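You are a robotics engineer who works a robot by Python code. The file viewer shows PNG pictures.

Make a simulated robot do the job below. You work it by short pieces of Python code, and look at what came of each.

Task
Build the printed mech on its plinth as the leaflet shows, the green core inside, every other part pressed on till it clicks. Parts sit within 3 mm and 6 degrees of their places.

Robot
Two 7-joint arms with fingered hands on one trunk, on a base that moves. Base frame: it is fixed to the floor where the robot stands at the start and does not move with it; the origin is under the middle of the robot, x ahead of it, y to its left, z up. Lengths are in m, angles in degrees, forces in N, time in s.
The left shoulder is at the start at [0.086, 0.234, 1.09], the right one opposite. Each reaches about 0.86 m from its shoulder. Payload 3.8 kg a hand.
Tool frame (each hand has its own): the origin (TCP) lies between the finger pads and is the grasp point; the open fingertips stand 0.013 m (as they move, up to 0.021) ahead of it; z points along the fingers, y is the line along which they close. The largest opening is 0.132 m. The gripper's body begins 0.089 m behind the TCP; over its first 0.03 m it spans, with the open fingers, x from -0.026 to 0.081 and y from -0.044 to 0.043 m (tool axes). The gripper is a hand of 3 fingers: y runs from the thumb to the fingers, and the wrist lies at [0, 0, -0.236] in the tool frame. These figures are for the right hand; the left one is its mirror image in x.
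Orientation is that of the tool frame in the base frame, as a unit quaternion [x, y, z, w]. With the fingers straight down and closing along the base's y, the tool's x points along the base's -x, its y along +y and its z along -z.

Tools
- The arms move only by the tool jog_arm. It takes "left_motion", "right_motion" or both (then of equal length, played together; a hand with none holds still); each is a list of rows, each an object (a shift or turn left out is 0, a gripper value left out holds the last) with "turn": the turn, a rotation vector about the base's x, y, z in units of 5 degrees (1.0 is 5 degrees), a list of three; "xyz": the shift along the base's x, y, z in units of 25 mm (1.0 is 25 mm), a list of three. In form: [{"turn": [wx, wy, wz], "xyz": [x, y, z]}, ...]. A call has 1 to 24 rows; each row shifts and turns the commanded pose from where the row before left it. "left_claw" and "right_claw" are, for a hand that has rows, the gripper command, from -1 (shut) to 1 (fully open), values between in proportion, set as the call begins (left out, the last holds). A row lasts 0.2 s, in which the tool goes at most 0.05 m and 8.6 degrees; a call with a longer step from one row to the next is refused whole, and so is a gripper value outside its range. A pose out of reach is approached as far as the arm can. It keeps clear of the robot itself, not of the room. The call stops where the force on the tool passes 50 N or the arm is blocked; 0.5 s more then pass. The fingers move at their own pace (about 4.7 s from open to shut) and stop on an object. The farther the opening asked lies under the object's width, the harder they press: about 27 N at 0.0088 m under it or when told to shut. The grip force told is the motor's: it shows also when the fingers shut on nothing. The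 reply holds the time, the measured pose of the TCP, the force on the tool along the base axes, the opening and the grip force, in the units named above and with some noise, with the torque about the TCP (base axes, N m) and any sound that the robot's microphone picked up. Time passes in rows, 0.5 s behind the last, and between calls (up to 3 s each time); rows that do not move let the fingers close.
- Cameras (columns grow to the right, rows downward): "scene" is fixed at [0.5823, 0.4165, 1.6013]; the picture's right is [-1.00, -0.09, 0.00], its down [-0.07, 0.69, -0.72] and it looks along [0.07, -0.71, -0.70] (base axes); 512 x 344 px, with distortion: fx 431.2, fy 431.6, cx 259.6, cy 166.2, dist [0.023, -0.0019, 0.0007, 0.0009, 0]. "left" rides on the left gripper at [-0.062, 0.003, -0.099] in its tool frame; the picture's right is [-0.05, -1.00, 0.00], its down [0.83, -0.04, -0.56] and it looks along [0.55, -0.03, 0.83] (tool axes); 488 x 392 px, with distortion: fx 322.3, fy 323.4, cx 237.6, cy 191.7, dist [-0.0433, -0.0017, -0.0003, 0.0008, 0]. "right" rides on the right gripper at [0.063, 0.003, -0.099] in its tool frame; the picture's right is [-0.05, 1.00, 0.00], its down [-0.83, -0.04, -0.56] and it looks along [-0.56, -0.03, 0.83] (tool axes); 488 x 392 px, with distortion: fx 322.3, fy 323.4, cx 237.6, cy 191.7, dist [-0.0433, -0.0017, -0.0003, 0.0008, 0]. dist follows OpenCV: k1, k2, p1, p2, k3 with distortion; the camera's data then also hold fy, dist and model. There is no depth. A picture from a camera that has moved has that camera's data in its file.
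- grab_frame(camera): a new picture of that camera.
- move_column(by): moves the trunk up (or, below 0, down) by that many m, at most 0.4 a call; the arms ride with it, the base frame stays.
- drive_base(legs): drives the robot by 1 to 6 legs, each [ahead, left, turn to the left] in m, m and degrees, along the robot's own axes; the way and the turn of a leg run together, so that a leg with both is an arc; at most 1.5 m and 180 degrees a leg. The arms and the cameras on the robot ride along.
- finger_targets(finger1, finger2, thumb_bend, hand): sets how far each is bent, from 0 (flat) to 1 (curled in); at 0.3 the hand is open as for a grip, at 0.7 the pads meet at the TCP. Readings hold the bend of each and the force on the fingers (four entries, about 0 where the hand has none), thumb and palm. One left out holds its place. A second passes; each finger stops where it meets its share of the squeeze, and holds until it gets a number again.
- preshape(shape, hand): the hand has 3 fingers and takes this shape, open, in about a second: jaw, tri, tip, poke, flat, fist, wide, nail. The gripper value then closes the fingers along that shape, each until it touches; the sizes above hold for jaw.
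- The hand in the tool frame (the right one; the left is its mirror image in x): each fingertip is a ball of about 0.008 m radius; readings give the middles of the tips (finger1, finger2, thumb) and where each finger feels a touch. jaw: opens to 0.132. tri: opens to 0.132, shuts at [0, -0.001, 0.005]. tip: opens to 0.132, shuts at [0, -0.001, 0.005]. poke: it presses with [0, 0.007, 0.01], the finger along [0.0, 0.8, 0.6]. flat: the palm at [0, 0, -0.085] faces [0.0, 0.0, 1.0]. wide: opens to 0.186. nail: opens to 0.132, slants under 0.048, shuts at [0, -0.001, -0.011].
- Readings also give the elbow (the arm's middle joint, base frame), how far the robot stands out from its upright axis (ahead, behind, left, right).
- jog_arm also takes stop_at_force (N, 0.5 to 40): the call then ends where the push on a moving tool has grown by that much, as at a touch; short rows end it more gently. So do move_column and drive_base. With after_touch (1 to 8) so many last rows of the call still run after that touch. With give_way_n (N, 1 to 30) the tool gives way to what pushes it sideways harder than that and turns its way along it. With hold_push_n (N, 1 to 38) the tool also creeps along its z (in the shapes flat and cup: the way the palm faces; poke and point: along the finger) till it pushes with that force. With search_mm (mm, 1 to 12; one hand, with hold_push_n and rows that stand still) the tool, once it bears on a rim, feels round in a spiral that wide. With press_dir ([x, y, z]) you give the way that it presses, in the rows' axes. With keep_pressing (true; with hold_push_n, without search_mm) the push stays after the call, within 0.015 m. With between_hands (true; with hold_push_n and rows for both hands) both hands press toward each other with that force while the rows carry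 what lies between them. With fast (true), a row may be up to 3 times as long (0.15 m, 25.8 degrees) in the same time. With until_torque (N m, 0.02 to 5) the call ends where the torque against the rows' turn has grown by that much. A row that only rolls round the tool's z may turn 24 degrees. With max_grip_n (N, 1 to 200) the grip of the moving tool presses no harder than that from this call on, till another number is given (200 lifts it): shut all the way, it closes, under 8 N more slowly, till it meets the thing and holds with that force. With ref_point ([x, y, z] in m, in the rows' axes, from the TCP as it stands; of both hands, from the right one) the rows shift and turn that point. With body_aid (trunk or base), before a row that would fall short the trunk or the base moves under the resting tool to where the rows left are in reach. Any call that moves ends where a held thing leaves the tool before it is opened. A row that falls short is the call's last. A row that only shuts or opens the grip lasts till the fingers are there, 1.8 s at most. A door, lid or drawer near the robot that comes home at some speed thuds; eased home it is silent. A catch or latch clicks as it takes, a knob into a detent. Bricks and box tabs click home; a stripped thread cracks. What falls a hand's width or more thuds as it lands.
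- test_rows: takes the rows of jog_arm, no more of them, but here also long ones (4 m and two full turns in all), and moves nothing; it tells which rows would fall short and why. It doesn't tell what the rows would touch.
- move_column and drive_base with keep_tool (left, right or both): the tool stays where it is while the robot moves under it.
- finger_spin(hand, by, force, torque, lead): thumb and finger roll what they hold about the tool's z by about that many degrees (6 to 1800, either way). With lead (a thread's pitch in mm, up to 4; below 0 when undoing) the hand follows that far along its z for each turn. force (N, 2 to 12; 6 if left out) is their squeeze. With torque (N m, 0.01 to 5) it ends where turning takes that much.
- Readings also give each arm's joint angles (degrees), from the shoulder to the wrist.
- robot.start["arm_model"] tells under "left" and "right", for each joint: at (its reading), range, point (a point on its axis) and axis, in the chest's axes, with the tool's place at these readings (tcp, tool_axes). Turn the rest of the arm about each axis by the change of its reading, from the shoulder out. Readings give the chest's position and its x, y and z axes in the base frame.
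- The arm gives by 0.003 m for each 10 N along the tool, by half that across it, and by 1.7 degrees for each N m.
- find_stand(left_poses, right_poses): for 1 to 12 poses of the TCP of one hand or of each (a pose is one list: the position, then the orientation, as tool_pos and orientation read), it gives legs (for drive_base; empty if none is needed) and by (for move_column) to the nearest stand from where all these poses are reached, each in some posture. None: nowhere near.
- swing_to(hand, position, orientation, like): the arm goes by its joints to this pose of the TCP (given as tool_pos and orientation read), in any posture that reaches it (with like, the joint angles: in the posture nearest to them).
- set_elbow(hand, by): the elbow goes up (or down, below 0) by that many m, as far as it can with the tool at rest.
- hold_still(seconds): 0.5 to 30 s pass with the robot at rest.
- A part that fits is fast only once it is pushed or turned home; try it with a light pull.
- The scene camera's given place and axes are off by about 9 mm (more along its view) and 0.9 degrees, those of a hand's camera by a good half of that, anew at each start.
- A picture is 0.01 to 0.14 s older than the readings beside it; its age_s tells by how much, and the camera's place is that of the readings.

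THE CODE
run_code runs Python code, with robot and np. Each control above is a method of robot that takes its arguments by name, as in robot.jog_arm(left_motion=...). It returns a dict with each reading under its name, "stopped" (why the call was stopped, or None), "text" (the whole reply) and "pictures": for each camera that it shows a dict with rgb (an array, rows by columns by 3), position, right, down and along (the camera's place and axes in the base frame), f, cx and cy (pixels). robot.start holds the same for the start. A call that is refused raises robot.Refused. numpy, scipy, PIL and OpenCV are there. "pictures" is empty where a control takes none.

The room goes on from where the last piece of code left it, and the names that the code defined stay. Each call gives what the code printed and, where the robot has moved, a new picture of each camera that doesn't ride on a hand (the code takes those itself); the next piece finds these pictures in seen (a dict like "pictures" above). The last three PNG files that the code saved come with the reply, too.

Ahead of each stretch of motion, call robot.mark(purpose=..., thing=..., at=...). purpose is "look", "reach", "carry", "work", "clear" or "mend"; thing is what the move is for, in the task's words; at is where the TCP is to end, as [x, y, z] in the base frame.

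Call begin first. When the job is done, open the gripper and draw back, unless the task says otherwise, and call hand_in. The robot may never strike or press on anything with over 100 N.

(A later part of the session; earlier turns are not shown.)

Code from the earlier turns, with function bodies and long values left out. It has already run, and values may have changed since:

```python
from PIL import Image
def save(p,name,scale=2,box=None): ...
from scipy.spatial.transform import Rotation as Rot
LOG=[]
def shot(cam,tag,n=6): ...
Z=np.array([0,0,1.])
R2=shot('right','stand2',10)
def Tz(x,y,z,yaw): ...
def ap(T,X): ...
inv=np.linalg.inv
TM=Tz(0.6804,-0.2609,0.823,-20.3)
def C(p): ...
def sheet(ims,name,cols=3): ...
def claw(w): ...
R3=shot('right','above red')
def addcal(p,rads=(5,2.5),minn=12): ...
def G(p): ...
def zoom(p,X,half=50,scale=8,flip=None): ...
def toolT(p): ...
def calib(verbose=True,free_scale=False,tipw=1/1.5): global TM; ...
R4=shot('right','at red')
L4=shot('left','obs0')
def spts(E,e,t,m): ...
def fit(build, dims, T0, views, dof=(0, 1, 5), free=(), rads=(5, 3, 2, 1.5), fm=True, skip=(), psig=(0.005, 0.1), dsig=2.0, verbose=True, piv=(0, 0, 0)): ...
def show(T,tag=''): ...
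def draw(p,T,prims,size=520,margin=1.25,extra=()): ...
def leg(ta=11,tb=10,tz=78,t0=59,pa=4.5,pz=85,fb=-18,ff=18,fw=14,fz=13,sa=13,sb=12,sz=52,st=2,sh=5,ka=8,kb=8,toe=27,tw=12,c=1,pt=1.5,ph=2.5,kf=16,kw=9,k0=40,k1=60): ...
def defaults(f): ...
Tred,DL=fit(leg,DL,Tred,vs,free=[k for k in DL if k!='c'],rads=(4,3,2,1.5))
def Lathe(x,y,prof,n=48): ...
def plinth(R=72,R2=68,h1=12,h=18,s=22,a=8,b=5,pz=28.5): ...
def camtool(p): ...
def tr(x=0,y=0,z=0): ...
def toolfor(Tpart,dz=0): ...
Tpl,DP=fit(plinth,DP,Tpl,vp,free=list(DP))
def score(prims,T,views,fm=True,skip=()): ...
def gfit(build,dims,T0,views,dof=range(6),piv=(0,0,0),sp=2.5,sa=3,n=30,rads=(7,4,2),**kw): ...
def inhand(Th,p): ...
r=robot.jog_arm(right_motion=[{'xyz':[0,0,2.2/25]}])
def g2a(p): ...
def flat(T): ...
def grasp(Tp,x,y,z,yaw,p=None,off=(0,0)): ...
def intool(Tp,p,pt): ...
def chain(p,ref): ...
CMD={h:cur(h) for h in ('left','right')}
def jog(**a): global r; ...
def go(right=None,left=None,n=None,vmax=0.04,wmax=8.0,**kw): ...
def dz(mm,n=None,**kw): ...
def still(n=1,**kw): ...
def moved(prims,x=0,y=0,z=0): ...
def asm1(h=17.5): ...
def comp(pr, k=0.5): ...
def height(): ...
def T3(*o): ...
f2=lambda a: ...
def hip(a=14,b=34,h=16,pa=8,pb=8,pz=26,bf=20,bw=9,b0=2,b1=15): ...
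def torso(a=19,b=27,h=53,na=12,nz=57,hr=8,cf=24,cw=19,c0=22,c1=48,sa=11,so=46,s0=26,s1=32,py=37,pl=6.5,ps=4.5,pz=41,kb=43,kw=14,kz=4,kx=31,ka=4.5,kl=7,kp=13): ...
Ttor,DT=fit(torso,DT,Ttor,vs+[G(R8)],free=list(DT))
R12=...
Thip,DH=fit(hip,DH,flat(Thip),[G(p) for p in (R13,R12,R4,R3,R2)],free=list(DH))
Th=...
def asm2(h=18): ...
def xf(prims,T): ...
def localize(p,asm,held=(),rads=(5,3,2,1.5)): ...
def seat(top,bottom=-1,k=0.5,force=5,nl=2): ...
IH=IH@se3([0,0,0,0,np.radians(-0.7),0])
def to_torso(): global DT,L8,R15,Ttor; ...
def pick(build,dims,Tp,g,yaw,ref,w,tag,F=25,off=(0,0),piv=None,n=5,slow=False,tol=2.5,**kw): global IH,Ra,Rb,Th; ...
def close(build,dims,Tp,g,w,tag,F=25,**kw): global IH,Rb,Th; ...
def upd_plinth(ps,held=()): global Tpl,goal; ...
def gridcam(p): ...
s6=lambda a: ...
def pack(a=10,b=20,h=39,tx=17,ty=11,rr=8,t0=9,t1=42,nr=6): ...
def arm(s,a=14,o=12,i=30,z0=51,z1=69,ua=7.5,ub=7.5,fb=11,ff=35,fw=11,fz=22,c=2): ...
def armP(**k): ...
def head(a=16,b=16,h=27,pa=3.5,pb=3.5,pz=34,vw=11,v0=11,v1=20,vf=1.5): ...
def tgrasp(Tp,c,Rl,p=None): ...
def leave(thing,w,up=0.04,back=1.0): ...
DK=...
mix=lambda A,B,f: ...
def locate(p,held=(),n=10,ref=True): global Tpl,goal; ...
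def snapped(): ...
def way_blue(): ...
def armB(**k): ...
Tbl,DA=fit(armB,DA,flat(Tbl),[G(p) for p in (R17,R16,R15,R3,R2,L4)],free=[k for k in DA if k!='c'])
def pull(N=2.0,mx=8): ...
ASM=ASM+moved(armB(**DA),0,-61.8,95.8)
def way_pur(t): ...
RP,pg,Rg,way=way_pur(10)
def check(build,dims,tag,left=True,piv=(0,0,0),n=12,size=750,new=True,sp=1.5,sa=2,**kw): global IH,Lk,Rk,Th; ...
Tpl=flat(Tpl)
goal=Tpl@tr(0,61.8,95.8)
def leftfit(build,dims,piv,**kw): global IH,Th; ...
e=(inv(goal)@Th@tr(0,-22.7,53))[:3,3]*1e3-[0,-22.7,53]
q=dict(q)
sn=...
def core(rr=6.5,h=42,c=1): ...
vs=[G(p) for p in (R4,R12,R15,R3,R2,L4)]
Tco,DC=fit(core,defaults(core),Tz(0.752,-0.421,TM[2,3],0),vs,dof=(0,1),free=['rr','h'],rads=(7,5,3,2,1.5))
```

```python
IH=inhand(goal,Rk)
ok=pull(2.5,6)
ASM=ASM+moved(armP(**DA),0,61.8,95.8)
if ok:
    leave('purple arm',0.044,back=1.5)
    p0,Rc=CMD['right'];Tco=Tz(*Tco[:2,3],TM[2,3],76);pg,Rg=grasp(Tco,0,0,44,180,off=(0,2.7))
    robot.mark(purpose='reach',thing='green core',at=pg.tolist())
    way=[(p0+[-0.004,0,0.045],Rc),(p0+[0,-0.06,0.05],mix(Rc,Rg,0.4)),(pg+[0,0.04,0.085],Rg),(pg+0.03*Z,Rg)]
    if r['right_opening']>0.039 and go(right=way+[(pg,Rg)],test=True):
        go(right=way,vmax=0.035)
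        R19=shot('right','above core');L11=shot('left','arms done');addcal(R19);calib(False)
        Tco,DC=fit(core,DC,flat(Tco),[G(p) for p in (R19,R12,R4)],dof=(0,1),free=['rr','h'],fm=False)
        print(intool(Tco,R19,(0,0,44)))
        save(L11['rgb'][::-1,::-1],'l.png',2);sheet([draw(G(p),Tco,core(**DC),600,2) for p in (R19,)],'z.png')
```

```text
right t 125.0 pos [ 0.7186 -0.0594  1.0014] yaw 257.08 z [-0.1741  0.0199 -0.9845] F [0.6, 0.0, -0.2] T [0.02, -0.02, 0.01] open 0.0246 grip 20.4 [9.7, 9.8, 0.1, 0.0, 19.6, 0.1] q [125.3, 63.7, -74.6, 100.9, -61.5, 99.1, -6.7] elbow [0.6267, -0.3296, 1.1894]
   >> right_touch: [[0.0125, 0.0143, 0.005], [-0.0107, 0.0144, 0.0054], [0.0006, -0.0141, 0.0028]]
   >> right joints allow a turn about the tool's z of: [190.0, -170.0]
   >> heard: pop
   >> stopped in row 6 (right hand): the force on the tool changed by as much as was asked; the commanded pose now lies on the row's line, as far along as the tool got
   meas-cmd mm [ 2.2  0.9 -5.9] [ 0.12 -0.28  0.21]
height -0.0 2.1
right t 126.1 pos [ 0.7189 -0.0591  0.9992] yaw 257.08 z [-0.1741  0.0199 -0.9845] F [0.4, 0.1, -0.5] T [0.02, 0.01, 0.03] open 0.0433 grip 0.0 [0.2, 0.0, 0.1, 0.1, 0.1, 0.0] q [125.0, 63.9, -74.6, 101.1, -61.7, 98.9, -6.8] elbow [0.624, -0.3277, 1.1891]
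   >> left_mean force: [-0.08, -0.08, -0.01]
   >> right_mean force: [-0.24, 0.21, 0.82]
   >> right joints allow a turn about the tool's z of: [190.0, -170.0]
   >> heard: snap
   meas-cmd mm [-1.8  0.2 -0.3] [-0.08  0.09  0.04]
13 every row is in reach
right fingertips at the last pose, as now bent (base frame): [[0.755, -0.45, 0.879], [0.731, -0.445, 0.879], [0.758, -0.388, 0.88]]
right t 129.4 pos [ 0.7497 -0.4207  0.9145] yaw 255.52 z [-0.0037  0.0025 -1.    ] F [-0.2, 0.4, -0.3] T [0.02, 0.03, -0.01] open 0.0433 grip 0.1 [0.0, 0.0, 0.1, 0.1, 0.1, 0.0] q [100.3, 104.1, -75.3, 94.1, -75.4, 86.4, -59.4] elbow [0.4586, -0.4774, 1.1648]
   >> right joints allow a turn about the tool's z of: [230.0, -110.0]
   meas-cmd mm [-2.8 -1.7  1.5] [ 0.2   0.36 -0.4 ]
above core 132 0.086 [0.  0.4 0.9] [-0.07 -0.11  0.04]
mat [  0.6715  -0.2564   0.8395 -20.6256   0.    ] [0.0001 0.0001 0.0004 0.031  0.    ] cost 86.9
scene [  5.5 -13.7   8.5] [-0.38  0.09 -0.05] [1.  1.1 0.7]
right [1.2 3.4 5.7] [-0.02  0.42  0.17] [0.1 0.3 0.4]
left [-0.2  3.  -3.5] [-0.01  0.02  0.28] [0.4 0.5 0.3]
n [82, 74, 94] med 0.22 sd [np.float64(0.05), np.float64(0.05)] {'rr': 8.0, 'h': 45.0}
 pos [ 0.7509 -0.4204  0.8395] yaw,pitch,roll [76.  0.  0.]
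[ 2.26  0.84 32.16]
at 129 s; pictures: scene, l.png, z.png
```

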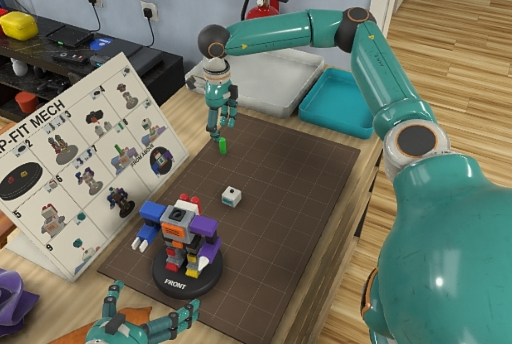

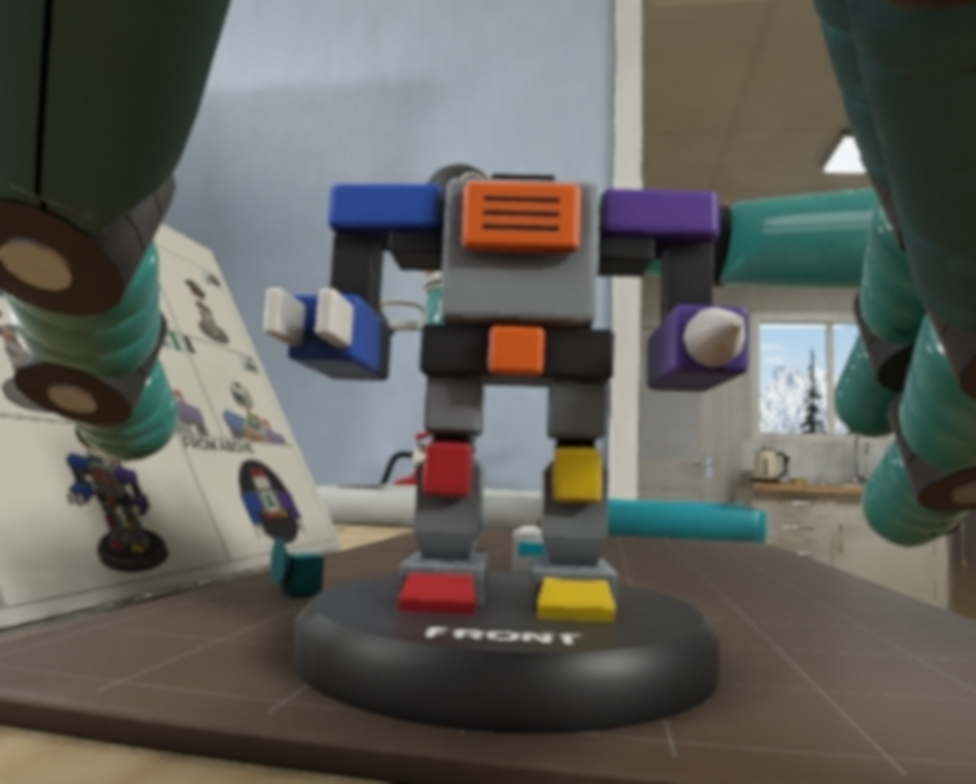

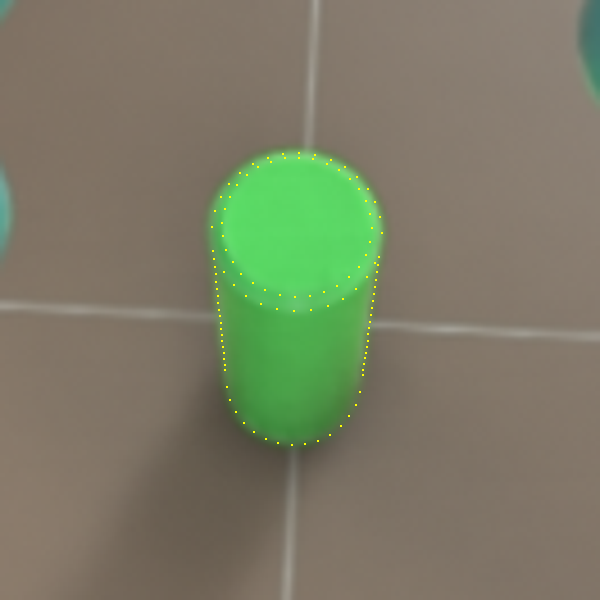

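```python
Tpl=flat(Tpl);localize(L11,ASM)
for nm,b,y in (('blue',armB,-61.8),('purple',armP,61.8)):
    g=Tpl@tr(0,y,95.8);T,_=fit(b,DA,g,[G(L11)],dof=(1,2,3),piv=(0,0,40),verbose=False);show(inv(g)@T,nm)
goal=Tpl@tr(0,61.8,95.8)
Rpp=[p for p in LOG if p['tag']=='purple over peg' and p['cam']=='right'][0]
pg,Rg=tgrasp(goal,(0,-10,61),RP,Rpp);p0,Rc=CMD['right'];print(pg)
robot.mark(purpose='mend',thing='purple arm',at=pg.tolist())
way=[(p0+[0,0.03,0.06],Rc),(pg+[-0.005,-0.08,0.05],Rg),(pg+[-0.003,0,0.04],Rg),(pg+0.02*Z,Rg)]
if go(right=way,test=True):
    go(right=way,vmax=0.035)
    go(right=(pg,Rg),n=5,stop_at_force=4)
    Ra=shot('right','regrip purple');locate(Ra,n=4)
    print('tips in part',(ap(inv(g2a(Ra)@goal)@toolT(Ra),r['right_fingertips'])*1e3).round(1))
    save(Ra['rgb'][::-1,::-1],'r.png',2)
```

```text
loc left 821 0 0.4 [-0.8  0.2 -0.8] [ 0.03 -0.02  0.03]
blue pos [ 0.     -0.0003  0.0002] yaw,pitch,roll [ 0.    0.   -0.28]
purple pos [-0.      0.0004  0.0004] yaw,pitch,roll [0.   0.   0.71]
[ 0.7187 -0.0578  1.0018]
12 every row is in reach
right fingertips at the last pose, as now bent (base frame): [[0.72, -0.091, 1.015], [0.697, -0.085, 1.019], [0.724, -0.029, 1.018]]
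right t 132.6 pos [ 0.7164 -0.0595  1.0199] yaw 255.69 z [-0.1713  0.0436 -0.9843] F [0.6, 1.6, 0.2] T [0.03, -0.03, 0.02] open 0.0433 grip 0.0 [0.1, 0.0, 0.0, 0.0, 0.0, 0.0] q [126.3, 64.6, -73.1, 100.4, -60.0, 100.2, -5.4] elbow [0.6257, -0.3309, 1.1971]
   >> right joints allow a turn about the tool's z of: [200.0, -170.0]
   meas-cmd mm [-3.4 -1.2 -2.5] [-0.19  0.33 -0.26]
right t 133.9 pos [ 0.7171 -0.0594  1.0014] yaw 255.68 z [-0.171   0.0456 -0.9842] F [-0.1, -0.5, -0.7] T [-0.03, 0.0, 0.03] open 0.0433 grip 0.0 [0.0, 0.0, 0.0, 0.0, 0.0, 0.0] q [124.6, 64.6, -73.5, 101.8, -61.4, 98.3, -5.3] elbow [0.6244, -0.3336, 1.1892]
   >> right joints allow a turn about the tool's z of: [200.0, -170.0]
   meas-cmd mm [-2.   1.4  1.5] [-0.12  0.21 -0.29]
scores [153, 153, 153, 100]
n [345] med 0.51 sd [np.float64(0.04), np.float64(0.04), np.float64(0.07)] {}
 pos [ 0.7686 -0.0704  0.8395] yaw,pitch,roll [76.28  0.    0.  ]
plinth change pos [-0.0003 -0.0005 -0.0006] yaw,pitch,roll [0.22 0.   0.  ]
tips in part [[-28.8 -18.6  60.2]
 [-29.3   4.9  64.7]
 [ 31.9  -8.3  62.5]]
at 134 s; pictures: scene, r.png
```

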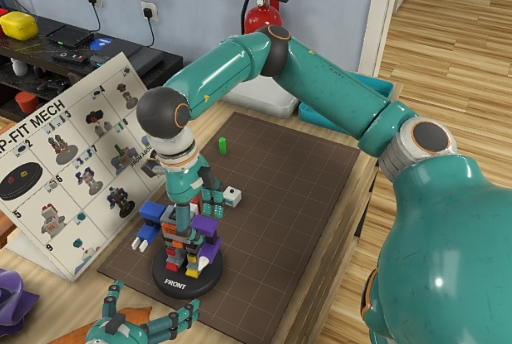

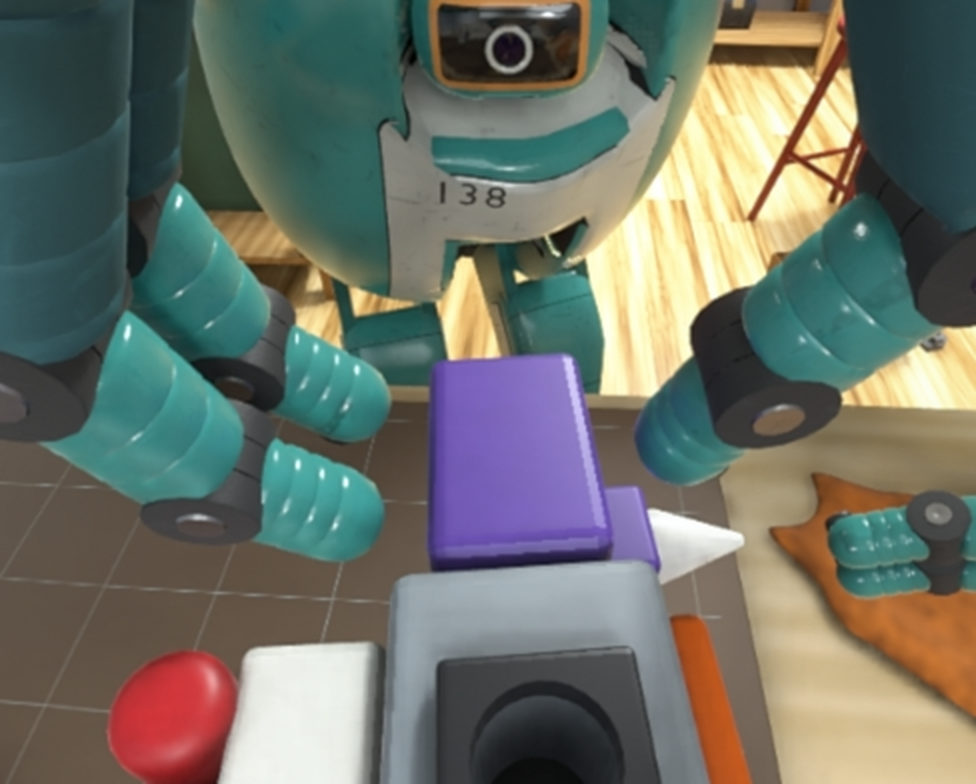

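```python
p0,Rc=CMD['right'];d=goal[:3,:3]@np.array([-0.001,-0.002,-0.0012])
jog(right_motion=[{'xyz':(d/0.025).tolist()}]+[{'xyz':[0,0,0]}]*5,right_claw=claw(0.018),max_grip_n=24)
Rk=shot('right','regrip purple2');IH=inhand(goal,Rk)
robot.mark(purpose='work',thing='purple arm',at=CMD['right'][0].tolist())
def step(mm,n=1,hold=2,**kw):
    jog(right_motion=[{'xyz':[0,0,mm/25/n]}]*n+[{'xyz':[0,0,0]}]*hold,**kw);print('   height',round(height(),1))
step(-5,4)
```

```text
right t 135.2 pos [ 0.7188 -0.0593  0.9997] yaw 255.69 z [-0.1713  0.0436 -0.9843] F [0.2, 1.4, 0.9] T [-0.05, 0.0, 0.09] open 0.0256 grip 23.8 [8.6, 10.0, 0.0, 0.1, 20.5, 0.0] q [124.3, 64.6, -73.6, 101.6, -61.6, 98.3, -5.6] elbow [0.6246, -0.3334, 1.1872]
   >> left_mean force: [0.13, 0.21, -0.08]
   >> right_mean force: [-0.39, 1.47, 0.25]
   >> right_touch: [[0.0111, 0.0136, 0.0033], [-0.0122, 0.0138, 0.005], [0.0005, -0.0141, 0.0031]]
   >> right joints allow a turn about the tool's z of: [200.0, -170.0]
   meas-cmd mm [-1.8  2.7 -1.3] [-0.21  0.28 -0.29]
right t 136.5 pos [ 0.7185 -0.0595  0.9991] yaw 255.69 z [-0.1674  0.0431 -0.985 ] F [-0.2, 2.0, 9.0] T [-0.03, 0.02, 0.04] open 0.026 grip 24.0 [10.0, 10.5, 0.0, 0.1, 22.3, 0.0] q [124.1, 64.7, -73.5, 101.8, -61.8, 98.1, -5.6] elbow [0.6222, -0.3336, 1.1851]
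   >> left_mean force: [0.33, -0.01, -0.06]
   >> right_mean force: [-0.36, 2.06, 8.36]
   >> right_touch: [[0.0106, 0.0146, 0.0035], [-0.012, 0.0139, 0.005], [0.0003, -0.0137, 0.0032]]
   >> right joints allow a turn about the tool's z of: [200.0, -170.0]
   meas-cmd mm [-2.9  2.1  3.6] [-0.13  0.22 -0.28]
   height -0.2
at 137 s; pictures: scene
```

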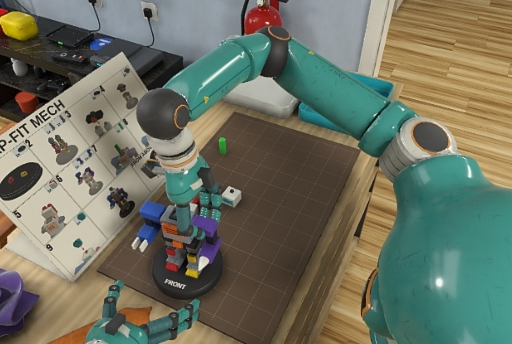

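```python
def mf():
    return [l for l in r['text'].split('\n') if l.startswith('right_mean force')] and r.get('right_mean force')
step(6.3,4)
for i in range(4):
    if 'pop' in r['text'] or mf()[2]<-4.3 or height()>2: break
    step(1.0)
```

```text
right t 137.8 pos [ 0.7183 -0.0596  1.001 ] yaw 255.59 z [-0.1734  0.042  -0.984 ] F [-1.1, 1.9, -2.2] T [-0.04, 0.04, 0.07] open 0.0254 grip 23.4 [8.7, 10.7, 0.0, 0.1, 20.8, 0.0] q [124.2, 64.9, -73.3, 101.7, -61.6, 98.6, -5.8] elbow [0.6219, -0.3314, 1.1872]
   >> left_mean force: [0.09, 0.12, -0.1]
   >> right_mean force: [-0.36, 2.18, -2.38]
   >> right_touch: [[0.0114, 0.014, 0.004], [-0.012, 0.0148, 0.0048], [-0.0011, -0.014, 0.0033]]
   >> right joints allow a turn about the tool's z of: [200.0, -170.0]
   meas-cmd mm [-3.2 -0.2  0. ] [-0.2   0.3  -0.11]
   height 2.6
at 138 s; pictures: scene
```

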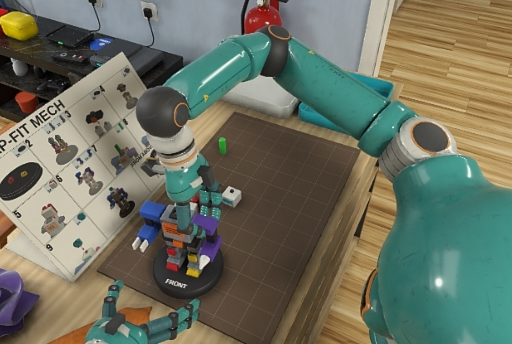

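```python
for i in range(3):
    step(0.8)
    if 'pop' in r['text'] or mf()[2]<-4.5 or mf()[2]>-1: break
Lk=shot('left','purple pull');localize(Lk,ASM[:-4])
T=gfit(armP,DA,goal,[G(Lk)],dof=(1,2,3),piv=(0,0,40),sp=1,sa=1,n=8);show(inv(goal)@T)
```

```text
right t 138.7 pos [ 0.7185 -0.0596  1.0015] yaw 255.59 z [-0.1734  0.042  -0.984 ] F [0.3, 0.2, -4.0] T [0.0, 0.01, 0.08] open 0.0253 grip 23.8 [8.8, 10.7, 0.1, 0.0, 20.0, 0.0] q [124.3, 64.8, -73.3, 101.7, -61.6, 98.7, -5.8] elbow [0.6219, -0.3314, 1.1872]
   >> left_mean force: [0.0, -0.07, -0.05]
   >> right_mean force: [0.15, 0.92, -4.0]
   >> right_touch: [[0.011, 0.015, 0.0042], [-0.0115, 0.0153, 0.0051], [-0.0002, -0.0137, 0.0024]]
   >> right joints allow a turn about the tool's z of: [200.0, -170.0]
   meas-cmd mm [-3.  -0.2 -0.4] [-0.22  0.31 -0.13]
   height 3.0
right t 139.4 pos [ 0.7192 -0.0609  1.0015] yaw 255.59 z [-0.1734  0.042  -0.984 ] F [-0.4, -0.2, -4.8] T [0.0, 0.04, 0.06] open 0.0253 grip 23.5 [8.8, 10.4, 0.0, 0.0, 20.0, 0.0] q [124.3, 64.8, -73.3, 101.6, -61.6, 98.7, -5.8] elbow [0.6219, -0.3314, 1.1872]
   >> left_mean force: [-0.29, -0.13, -0.19]
   >> right_mean force: [0.07, 0.68, -4.46]
   >> right_touch: [[0.0101, 0.0133, 0.0039], [-0.0118, 0.0151, 0.005], [0.0001, -0.0143, 0.0034]]
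   >> right joints allow a turn about the tool's z of: [200.0, -170.0]
   meas-cmd mm [-2.8 -0.2 -1.1] [-0.2   0.3  -0.12]
   height 3.1
right t 140.1 pos [ 0.718  -0.0598  1.0058] yaw 255.58 z [-0.1731  0.044  -0.9839] F [-1.7, 0.2, 0.0] T [-0.01, 0.04, 0.0] open 0.0253 grip 23.7 [9.9, 10.0, 0.0, 0.0, 19.9, 0.0] q [124.6, 64.7, -73.1, 101.4, -61.3, 98.9, -5.6] elbow [0.6249, -0.3315, 1.1874]
   >> left_mean force: [0.16, 0.11, 0.26]
   >> right_mean force: [-1.35, 0.02, -0.79]
   >> right_touch: [[0.0109, 0.014, 0.0041], [-0.0122, 0.0148, 0.0052], [-0.0004, -0.0141, 0.0031]]
   >> right joints allow a turn about the tool's z of: [200.0, -170.0]
   >> heard: pop
   meas-cmd mm [-3.6  0.7  1.4] [-0.07  0.35 -0.3 ]
   height 6.5
 loc left 679 0 0.37 [ 5.8 -0.4 -1.4] [ 0.03 -1.36 -0.06]
scores [39, 39, 39, 39, 38, 36, 30, 28]
n [102] med 0.36 sd [np.float64(0.18), np.float64(0.21), np.float64(0.41)] {}
 pos [ 0.7085 -0.0556  0.9359] yaw,pitch,roll [76.19  0.    1.01]
 pos [ 0.     -0.0002  0.0012] yaw,pitch,roll [-0.    0.    1.01]
at 140 s; pictures: scene
```

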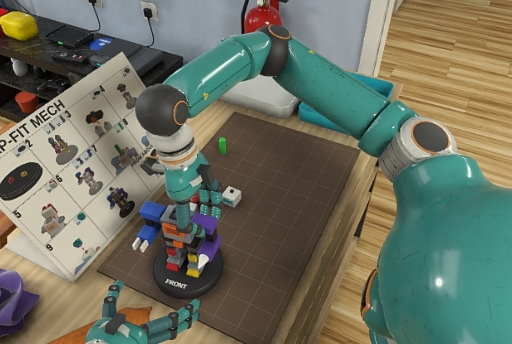

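```python
def crop(p,box=(110,70,400,370),s=2.7):
    im=Image.fromarray((255*(p['rgb'][::-1,::-1].clip(0,255)/255)**0.75).astype(np.uint8)).crop(box);return im.resize((int(im.width*s),int(im.height*s)),Image.BICUBIC)
sheet([crop(L11),crop(Lk)],'o.png')
Rk2=shot('right','popped');save(Rk2['rgb'][::-1,::-1],'r.png',2)
PARTS=dict(plinth=plinth(**DP)[:1],red=moved(leg(**DL),0,-22,18),yellow=moved(leg(**DL),0,22,18),hip=moved(hip(**DH),0,0,96),torso=moved(torso(**DT),0,0,114.3),pack=moved(pack(**DK),-30.8,0,120.8),blue=moved(armB(**DA),0,-61.8,95.8),purple=moved(armP(**DA),0,61.8,95.8))
def audit(views,names,dof=(1,2,3),T=None,**kw):
    T=Tpl if T is None else T
    for nm in names:
        own=PARTS[nm];oth=[q for k,v in PARTS.items() if k!=nm for q in v];c=np.concatenate([V.reshape(-1,3) for V,_ in own]);c=(c.min(0)+c.max(0))/2
        F,_=fit(lambda:own+oth,{},T,views,dof=dof,skip=list(range(len(own),len(own)+len(oth))),piv=c,verbose=False,**kw)
        D=inv(T)@F;print(f'{nm:8s}',((ap(D,c*1e-3)*1e3)-c).round(1),Rot.from_matrix(D[:3,:3]).as_euler('ZYX',degrees=True).round(1))
for p in (L11,Lk): print(p['tag']);audit([C(p)],['plinth','red','yellow','hip','torso','blue','purple'],rads=(7,5,3,2))
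```

```text
arms done
plinth   [-0.  -0.7  1.5] [-0.  0. -0.]
red      [-0.  -0.4  1.9] [-0.   0.  -0.2]
yellow   [0.  0.4 1.4] [-0.   0.  -0.9]
hip      [0.  0.  1.6] [-0.   0.  -0.9]
torso    [ 0.  -0.8  1.2] [-0.   0.  -0.1]
blue     [-0.  -0.6  1.8] [-0.   0.  -0.6]
purple   [ 0.  -0.4  2. ] [-0.   0.   0.5]
purple pull
plinth   [-0.  -0.3  1.7] [ 0.   0.  -0.1]
red      [-0.   0.6  2.2] [-0.   0.   0.1]
yellow   [0.  0.5 1.7] [-0.   0.   0.1]
hip      [ 0.  -0.5  1.3] [-0.   0.   0.5]
torso    [0.  0.  0.9] [-0.   0.  -0.1]
blue     [ 0.  -0.2  1.5] [-0.   0.  -0.5]
purple   [ 0.  -1.3  0.5] [-0.  0.  3.]
at 140 s; pictures: o.png, r.png
```

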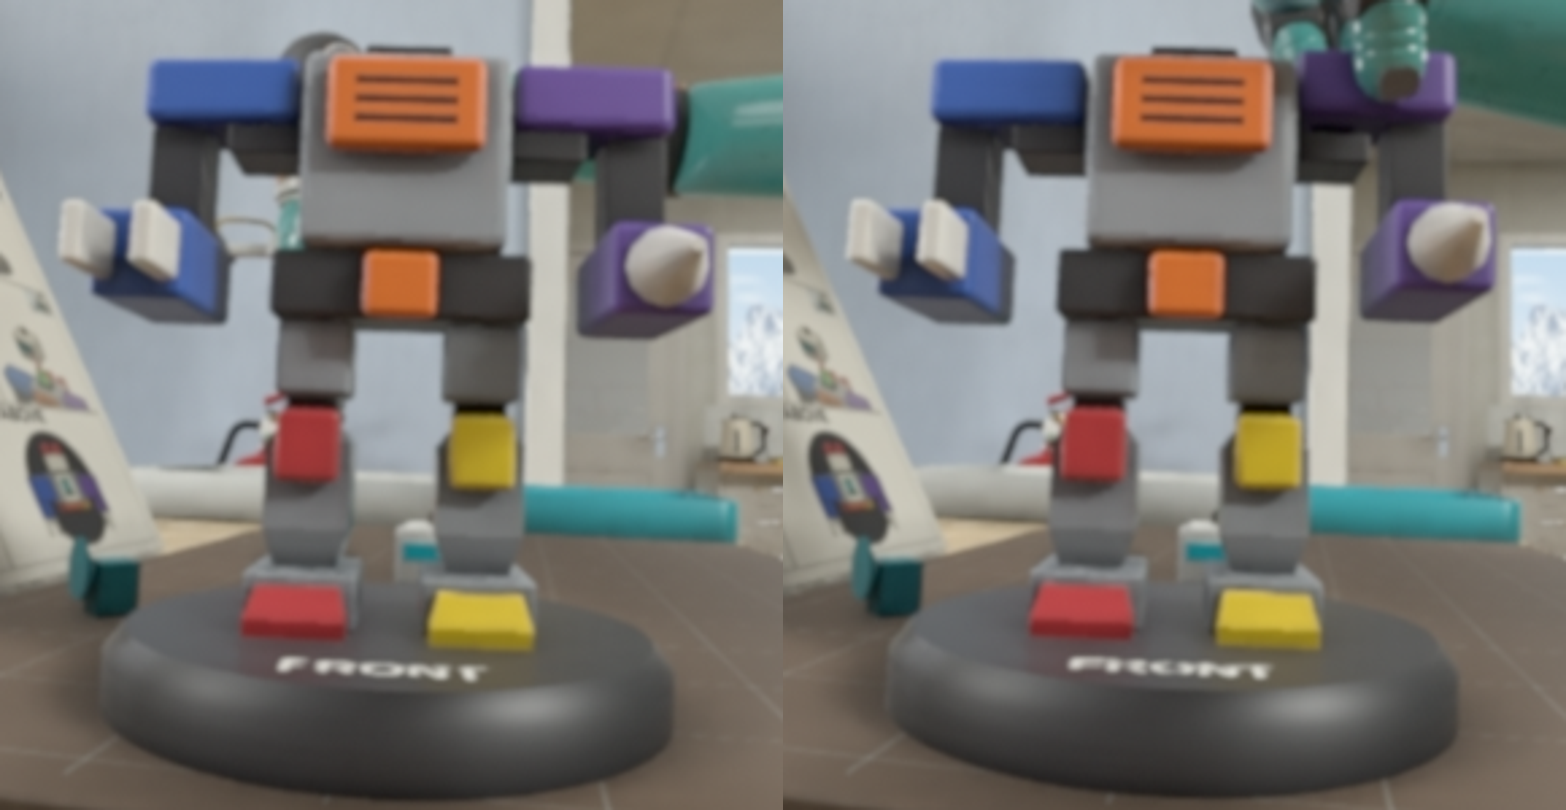

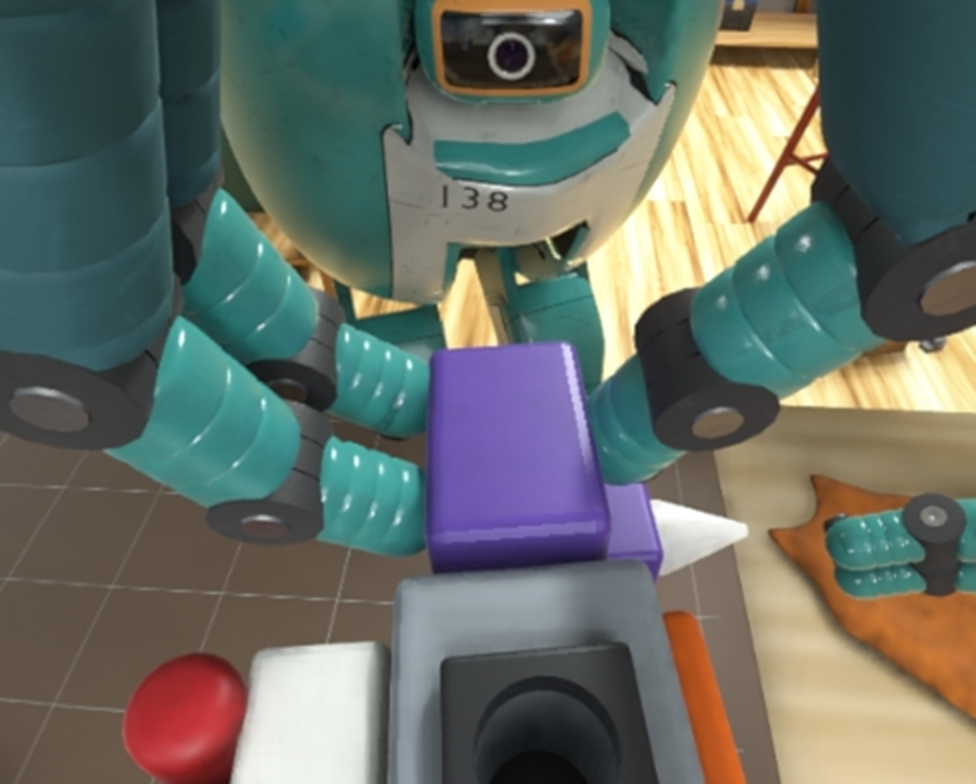

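```python
Tpl=Tz(0.7685,-0.0702,TM[2,3],76.2);goal=Tpl@tr(0,61.8,95.8)
robot.mark(purpose='mend',thing='purple arm',at=(CMD['right'][0]+0.011*Z).tolist())
dz(11,n=4)
IH=inhand(goal@tr(z=4.5),Rk2)
check(armP,DA,'purple clear',piv=(0,-12,55),n=12,fm=False,sp=0.7,sa=0.7)
Th=goal@tr(*((inv(goal)@Th@tr(0,-12,60))[:3,3]*1e3-[0,-12,60]));leftfit(armP,DA,(0,-5,40))
e=(inv(goal)@Th@tr(0,-22.7,53))[:3,3]*1e3-[0,-22.7,53];print('socket error',e)
q=dict(G(Lk));q['rgb']=255*(q['rgb']/255)**0.7
sheet([zoom(q,ap(Th,[0,-0.015,0.05]),40,9)[0].rotate(180),draw(G(Lk),Th,armP(**DA),720)],'o.png')
```

```text
right t 141.4 pos [ 0.7178 -0.0609  1.0156] yaw 255.58 z [-0.1731  0.044  -0.9839] F [-0.1, 0.1, -0.9] T [-0.01, -0.02, 0.02] open 0.0253 grip 23.4 [10.0, 9.9, 0.1, 0.0, 19.9, 0.0] q [125.5, 64.7, -72.6, 100.5, -60.6, 100.2, -5.7] elbow [0.6228, -0.3331, 1.1918]
   >> right_touch: [[0.0106, 0.0142, 0.004], [-0.0117, 0.0133, 0.0045], [0.001, -0.0144, 0.0027]]
   >> right joints allow a turn about the tool's z of: [190.0, -170.0]
   meas-cmd mm [-2.8  0.6  1. ] [-0.11  0.29 -0.25]
scores [116, 116, 116, 115, 62, 48]
n [218] med 0.41 sd [np.float64(0.04), np.float64(0.05), np.float64(0.13)] {}
 pos [ 0.7681 -0.0712  0.8395] yaw,pitch,roll [76.93  0.    0.  ]
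plinth change pos [-0.0009  0.0005 -0.0007] yaw,pitch,roll [0.7 0.  0. ]
 loc left 699 0 0.38 [ 1.7 -0.3 -1.4] [ 0.03 -0.42 -0.03]
scores [69, 68, 54, 53, 52, 49, 49, 49, 48, 48, 42, 39]
n [120] med 0.24 sd [np.float64(0.06), np.float64(0.29), np.float64(0.37), np.float64(0.28), np.float64(0.17), np.float64(0.32)] {}
 pos [ 0.7085 -0.0576  0.9514] yaw,pitch,roll [76.46  0.61  0.06]
right only pos [-0.0004 -0.001   0.0168] yaw,pitch,roll [-0.44  0.61  0.06]
REL GOAL pos [-0.0006 -0.0021  0.0169] yaw,pitch,roll [-0.3   0.74 -0.65]
scores [55, 55, 55, 55, 54, 54, 54, 53, 40, 30]
n [127] med 0.32 sd [np.float64(0.2), np.float64(0.14), np.float64(0.41)] {}
 pos [ 0.7102 -0.0575  0.9507] yaw,pitch,roll [76.9   0.   -1.25]
REL GOAL (left) pos [ 0.0001 -0.0026  0.0161] yaw,pitch,roll [ 0.    0.   -1.25]
socket error [ 0.0755 -1.4883 16.6172]
at 141 s; pictures: scene, z.png, o.png
```

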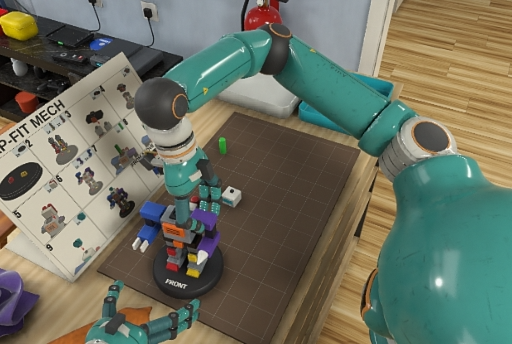

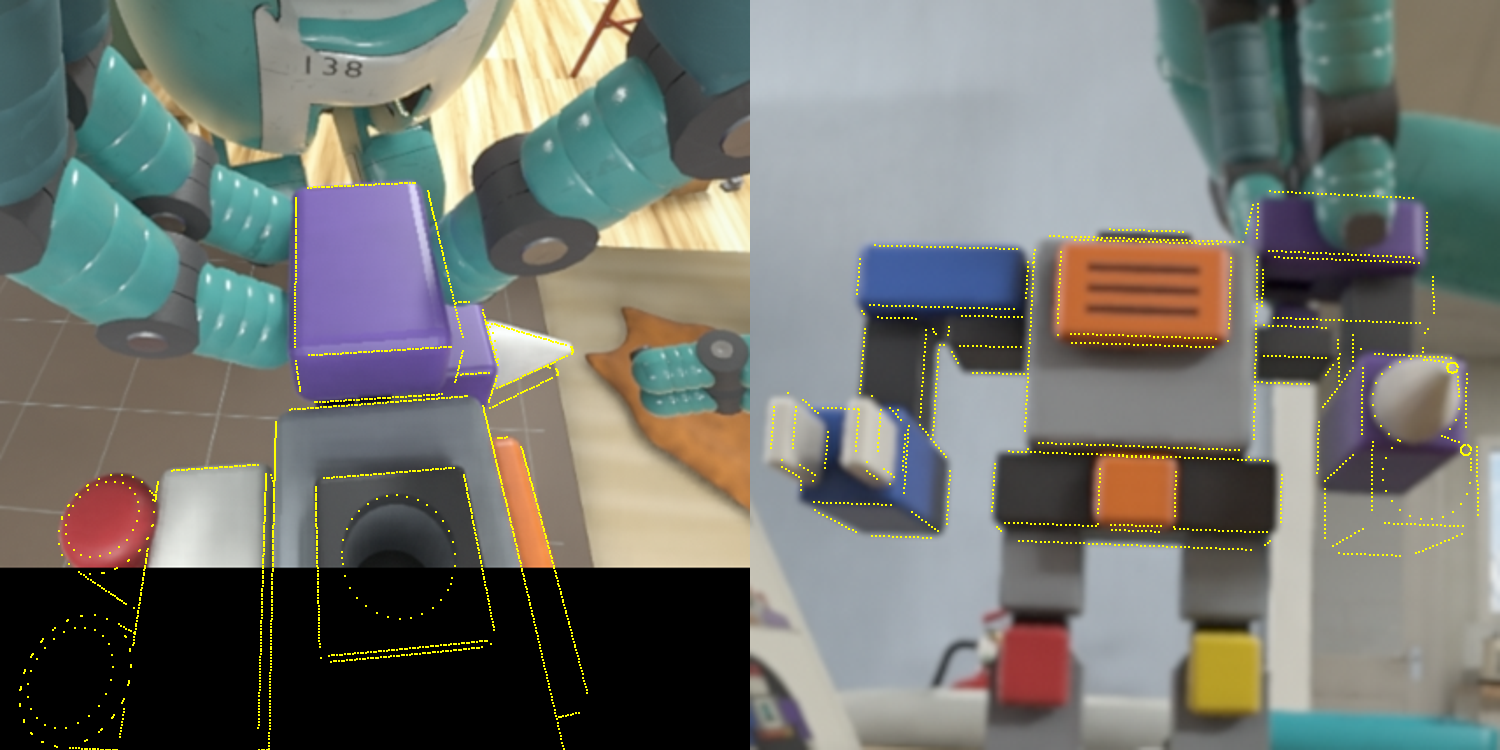

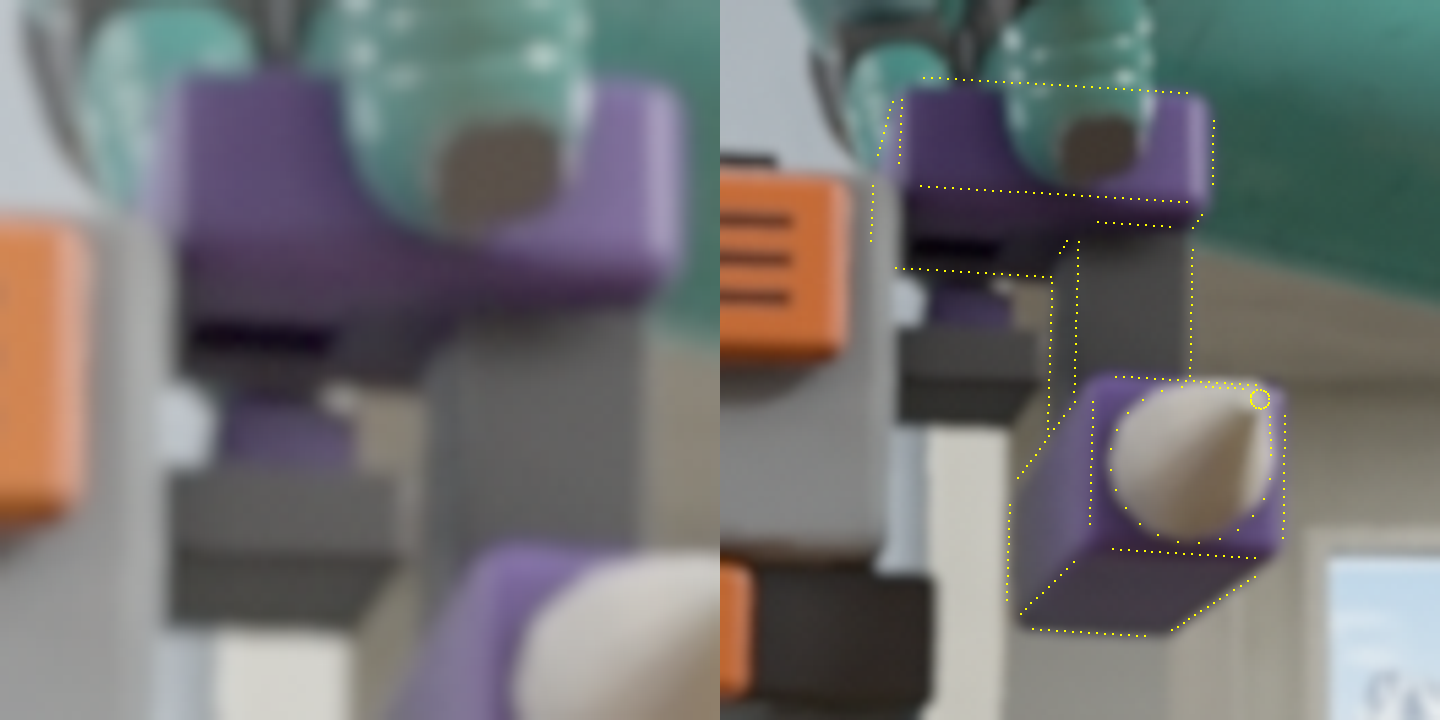

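```python
Th=goal@tr(-0.8,-2.1,16)
Th=gfit(lambda:armP(**DA)[:1],{},Th,[G(Rk)],dof=(0,5),piv=(0,-22,60),sp=1,sa=1,n=10,rads=(4,2),fm=False);show(inv(goal)@Th);IH=inhand(Th,Rk)
robot.mark(purpose='mend',thing='purple arm',at=toolfor(goal)[0].tolist())
seat(13.5,bottom=1,k=0.9,nl=2)
if height()<6: step(-max(height(),0)-4,5)
Lk=shot('left','purple again');sheet([crop(L11),crop(Lk)],'o.png')
```

```text
scores [43, 43, 43, 43, 36, 32, 32, 28, 24, 24]
n [83] med 0.15 sd [np.float64(0.06), np.float64(0.26)] {}
 pos [ 0.7094 -0.0583  0.9506] yaw,pitch,roll [75.85  0.    0.  ]
 pos [-0.0009 -0.0021  0.016 ] yaw,pitch,roll [-1.05  0.    0.  ]
right t 143.4 pos [ 0.7159 -0.0598  1.0023] yaw 256.62 z [-0.1699  0.04   -0.9847] F [2.1, -1.4, 0.6] T [-0.02, -0.05, 0.03] open 0.0257 grip 23.3 [10.2, 10.3, 0.1, 0.0, 20.3, 0.1] q [124.7, 64.8, -74.1, 102.2, -61.4, 98.0, -6.3] elbow [0.6231, -0.3332, 1.1908]
   >> right_touch: [[0.0107, 0.0155, 0.0041], [-0.0121, 0.0132, 0.0054], [0.0001, -0.0141, 0.0028]]
   >> right joints allow a turn about the tool's z of: [190.0, -170.0]
   meas-cmd mm [-2.9 -0.5  0.7] [-0.13  0.09 -0.39]
height 1.6
right t 144.9 pos [ 0.715  -0.0584  0.9969] yaw 256.62 z [-0.1718  0.0402 -0.9843] F [-1.4, -1.0, 3.3] T [-0.05, -0.02, -0.04] open 0.0257 grip 23.0 [10.9, 10.3, 0.0, 0.0, 20.1, 0.1] q [124.3, 64.7, -74.1, 102.5, -61.6, 97.7, -6.1] elbow [0.6264, -0.332, 1.1884]
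   >> left_mean force: [0.0, 0.23, 0.09]
   >> right_mean force: [-0.75, -1.22, 3.93]
   >> right_touch: [[0.0113, 0.0138, 0.0039], [-0.0124, 0.0131, 0.0053], [0.0006, -0.0134, 0.0031]]
   >> right joints allow a turn about the tool's z of: [200.0, -170.0]
   >> heard: snap, pop
   meas-cmd mm [-3.6  1.2  4. ] [-0.15  0.31 -0.34]
   height -0.7
at 145 s; pictures: scene, o.png
```

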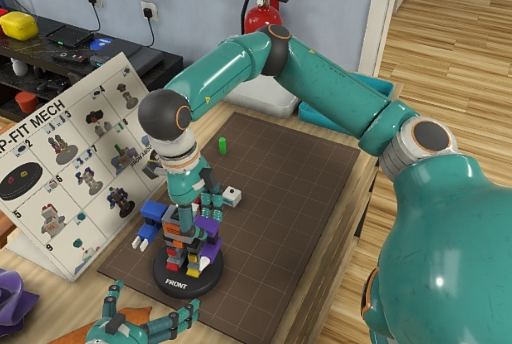

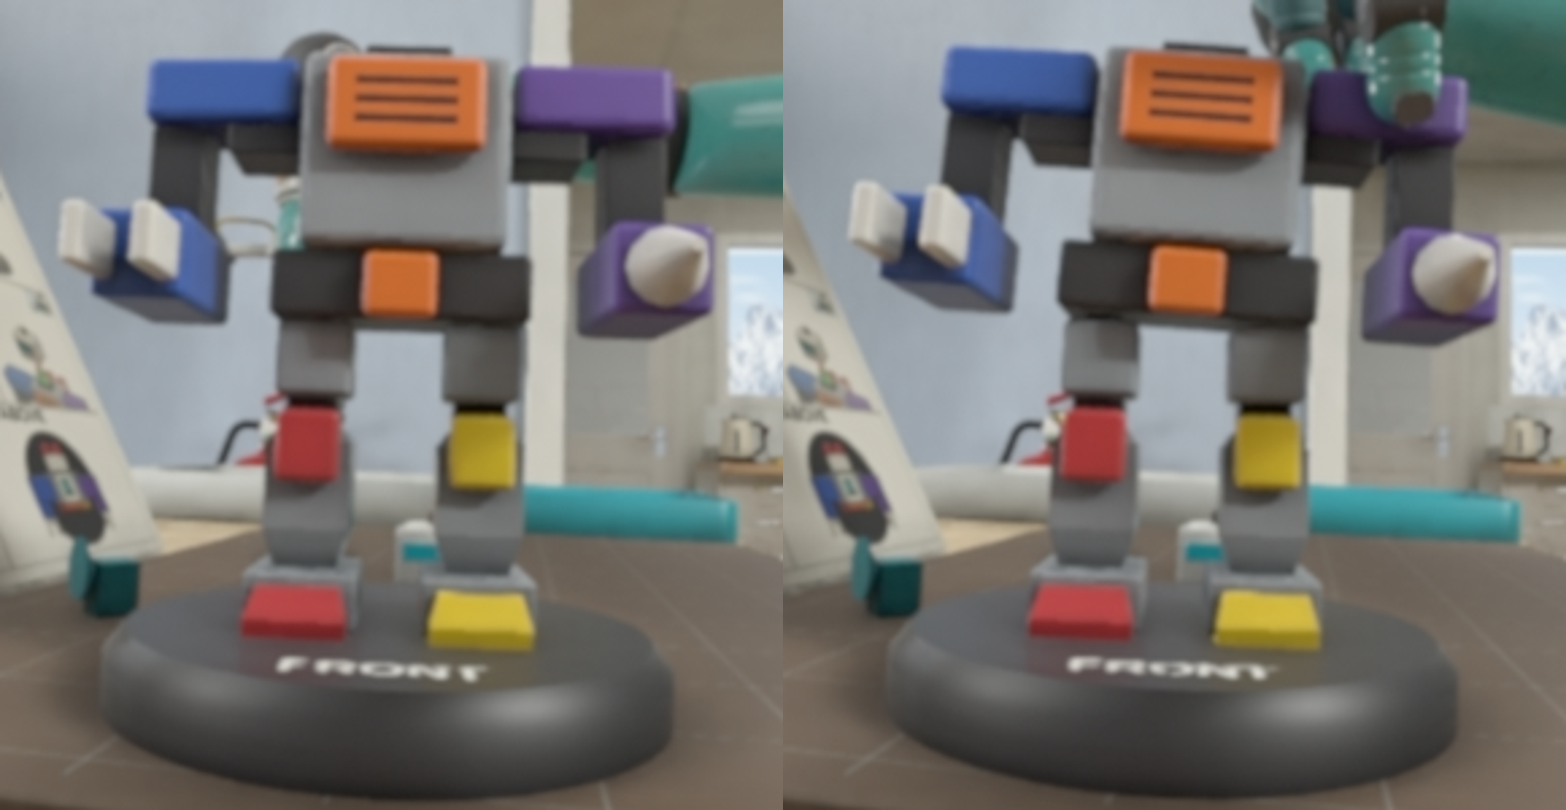

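```python
d=np.array([0.0030,-0.0007,0.0035])
robot.mark(purpose='mend',thing='hip',at=(CMD['right'][0]+d).tolist())
jog(right_motion=[{'xyz':(d/0.025/4).tolist()}]*4+[{'xyz':[0,0,0]}]*2)
Lk=shot('left','eased');sheet([crop(L11),crop(Lk)],'o.png')
```

```text
right t 146.2 pos [ 0.7183 -0.0606  1.    ] yaw 256.51 z [-0.1718  0.0404 -0.9843] F [-2.6, -0.6, 1.3] T [-0.01, 0.06, -0.01] open 0.0257 grip 23.1 [10.3, 10.7, 0.1, 0.0, 20.0, 0.0] q [124.4, 64.6, -74.1, 101.6, -61.6, 98.1, -6.7] elbow [0.6264, -0.332, 1.1884]
   >> left_mean force: [-0.11, -0.4, 0.21]
   >> right_mean force: [-2.16, -0.45, 1.32]
   >> right_touch: [[0.0106, 0.0143, 0.0042], [-0.0121, 0.014, 0.0047], [-0.0002, -0.0145, 0.0028]]
   >> right joints allow a turn about the tool's z of: [190.0, -170.0]
   meas-cmd mm [-4.5 -0.3  0.8] [-0.17  0.31 -0.34]
at 146 s; pictures: scene, o.png
```

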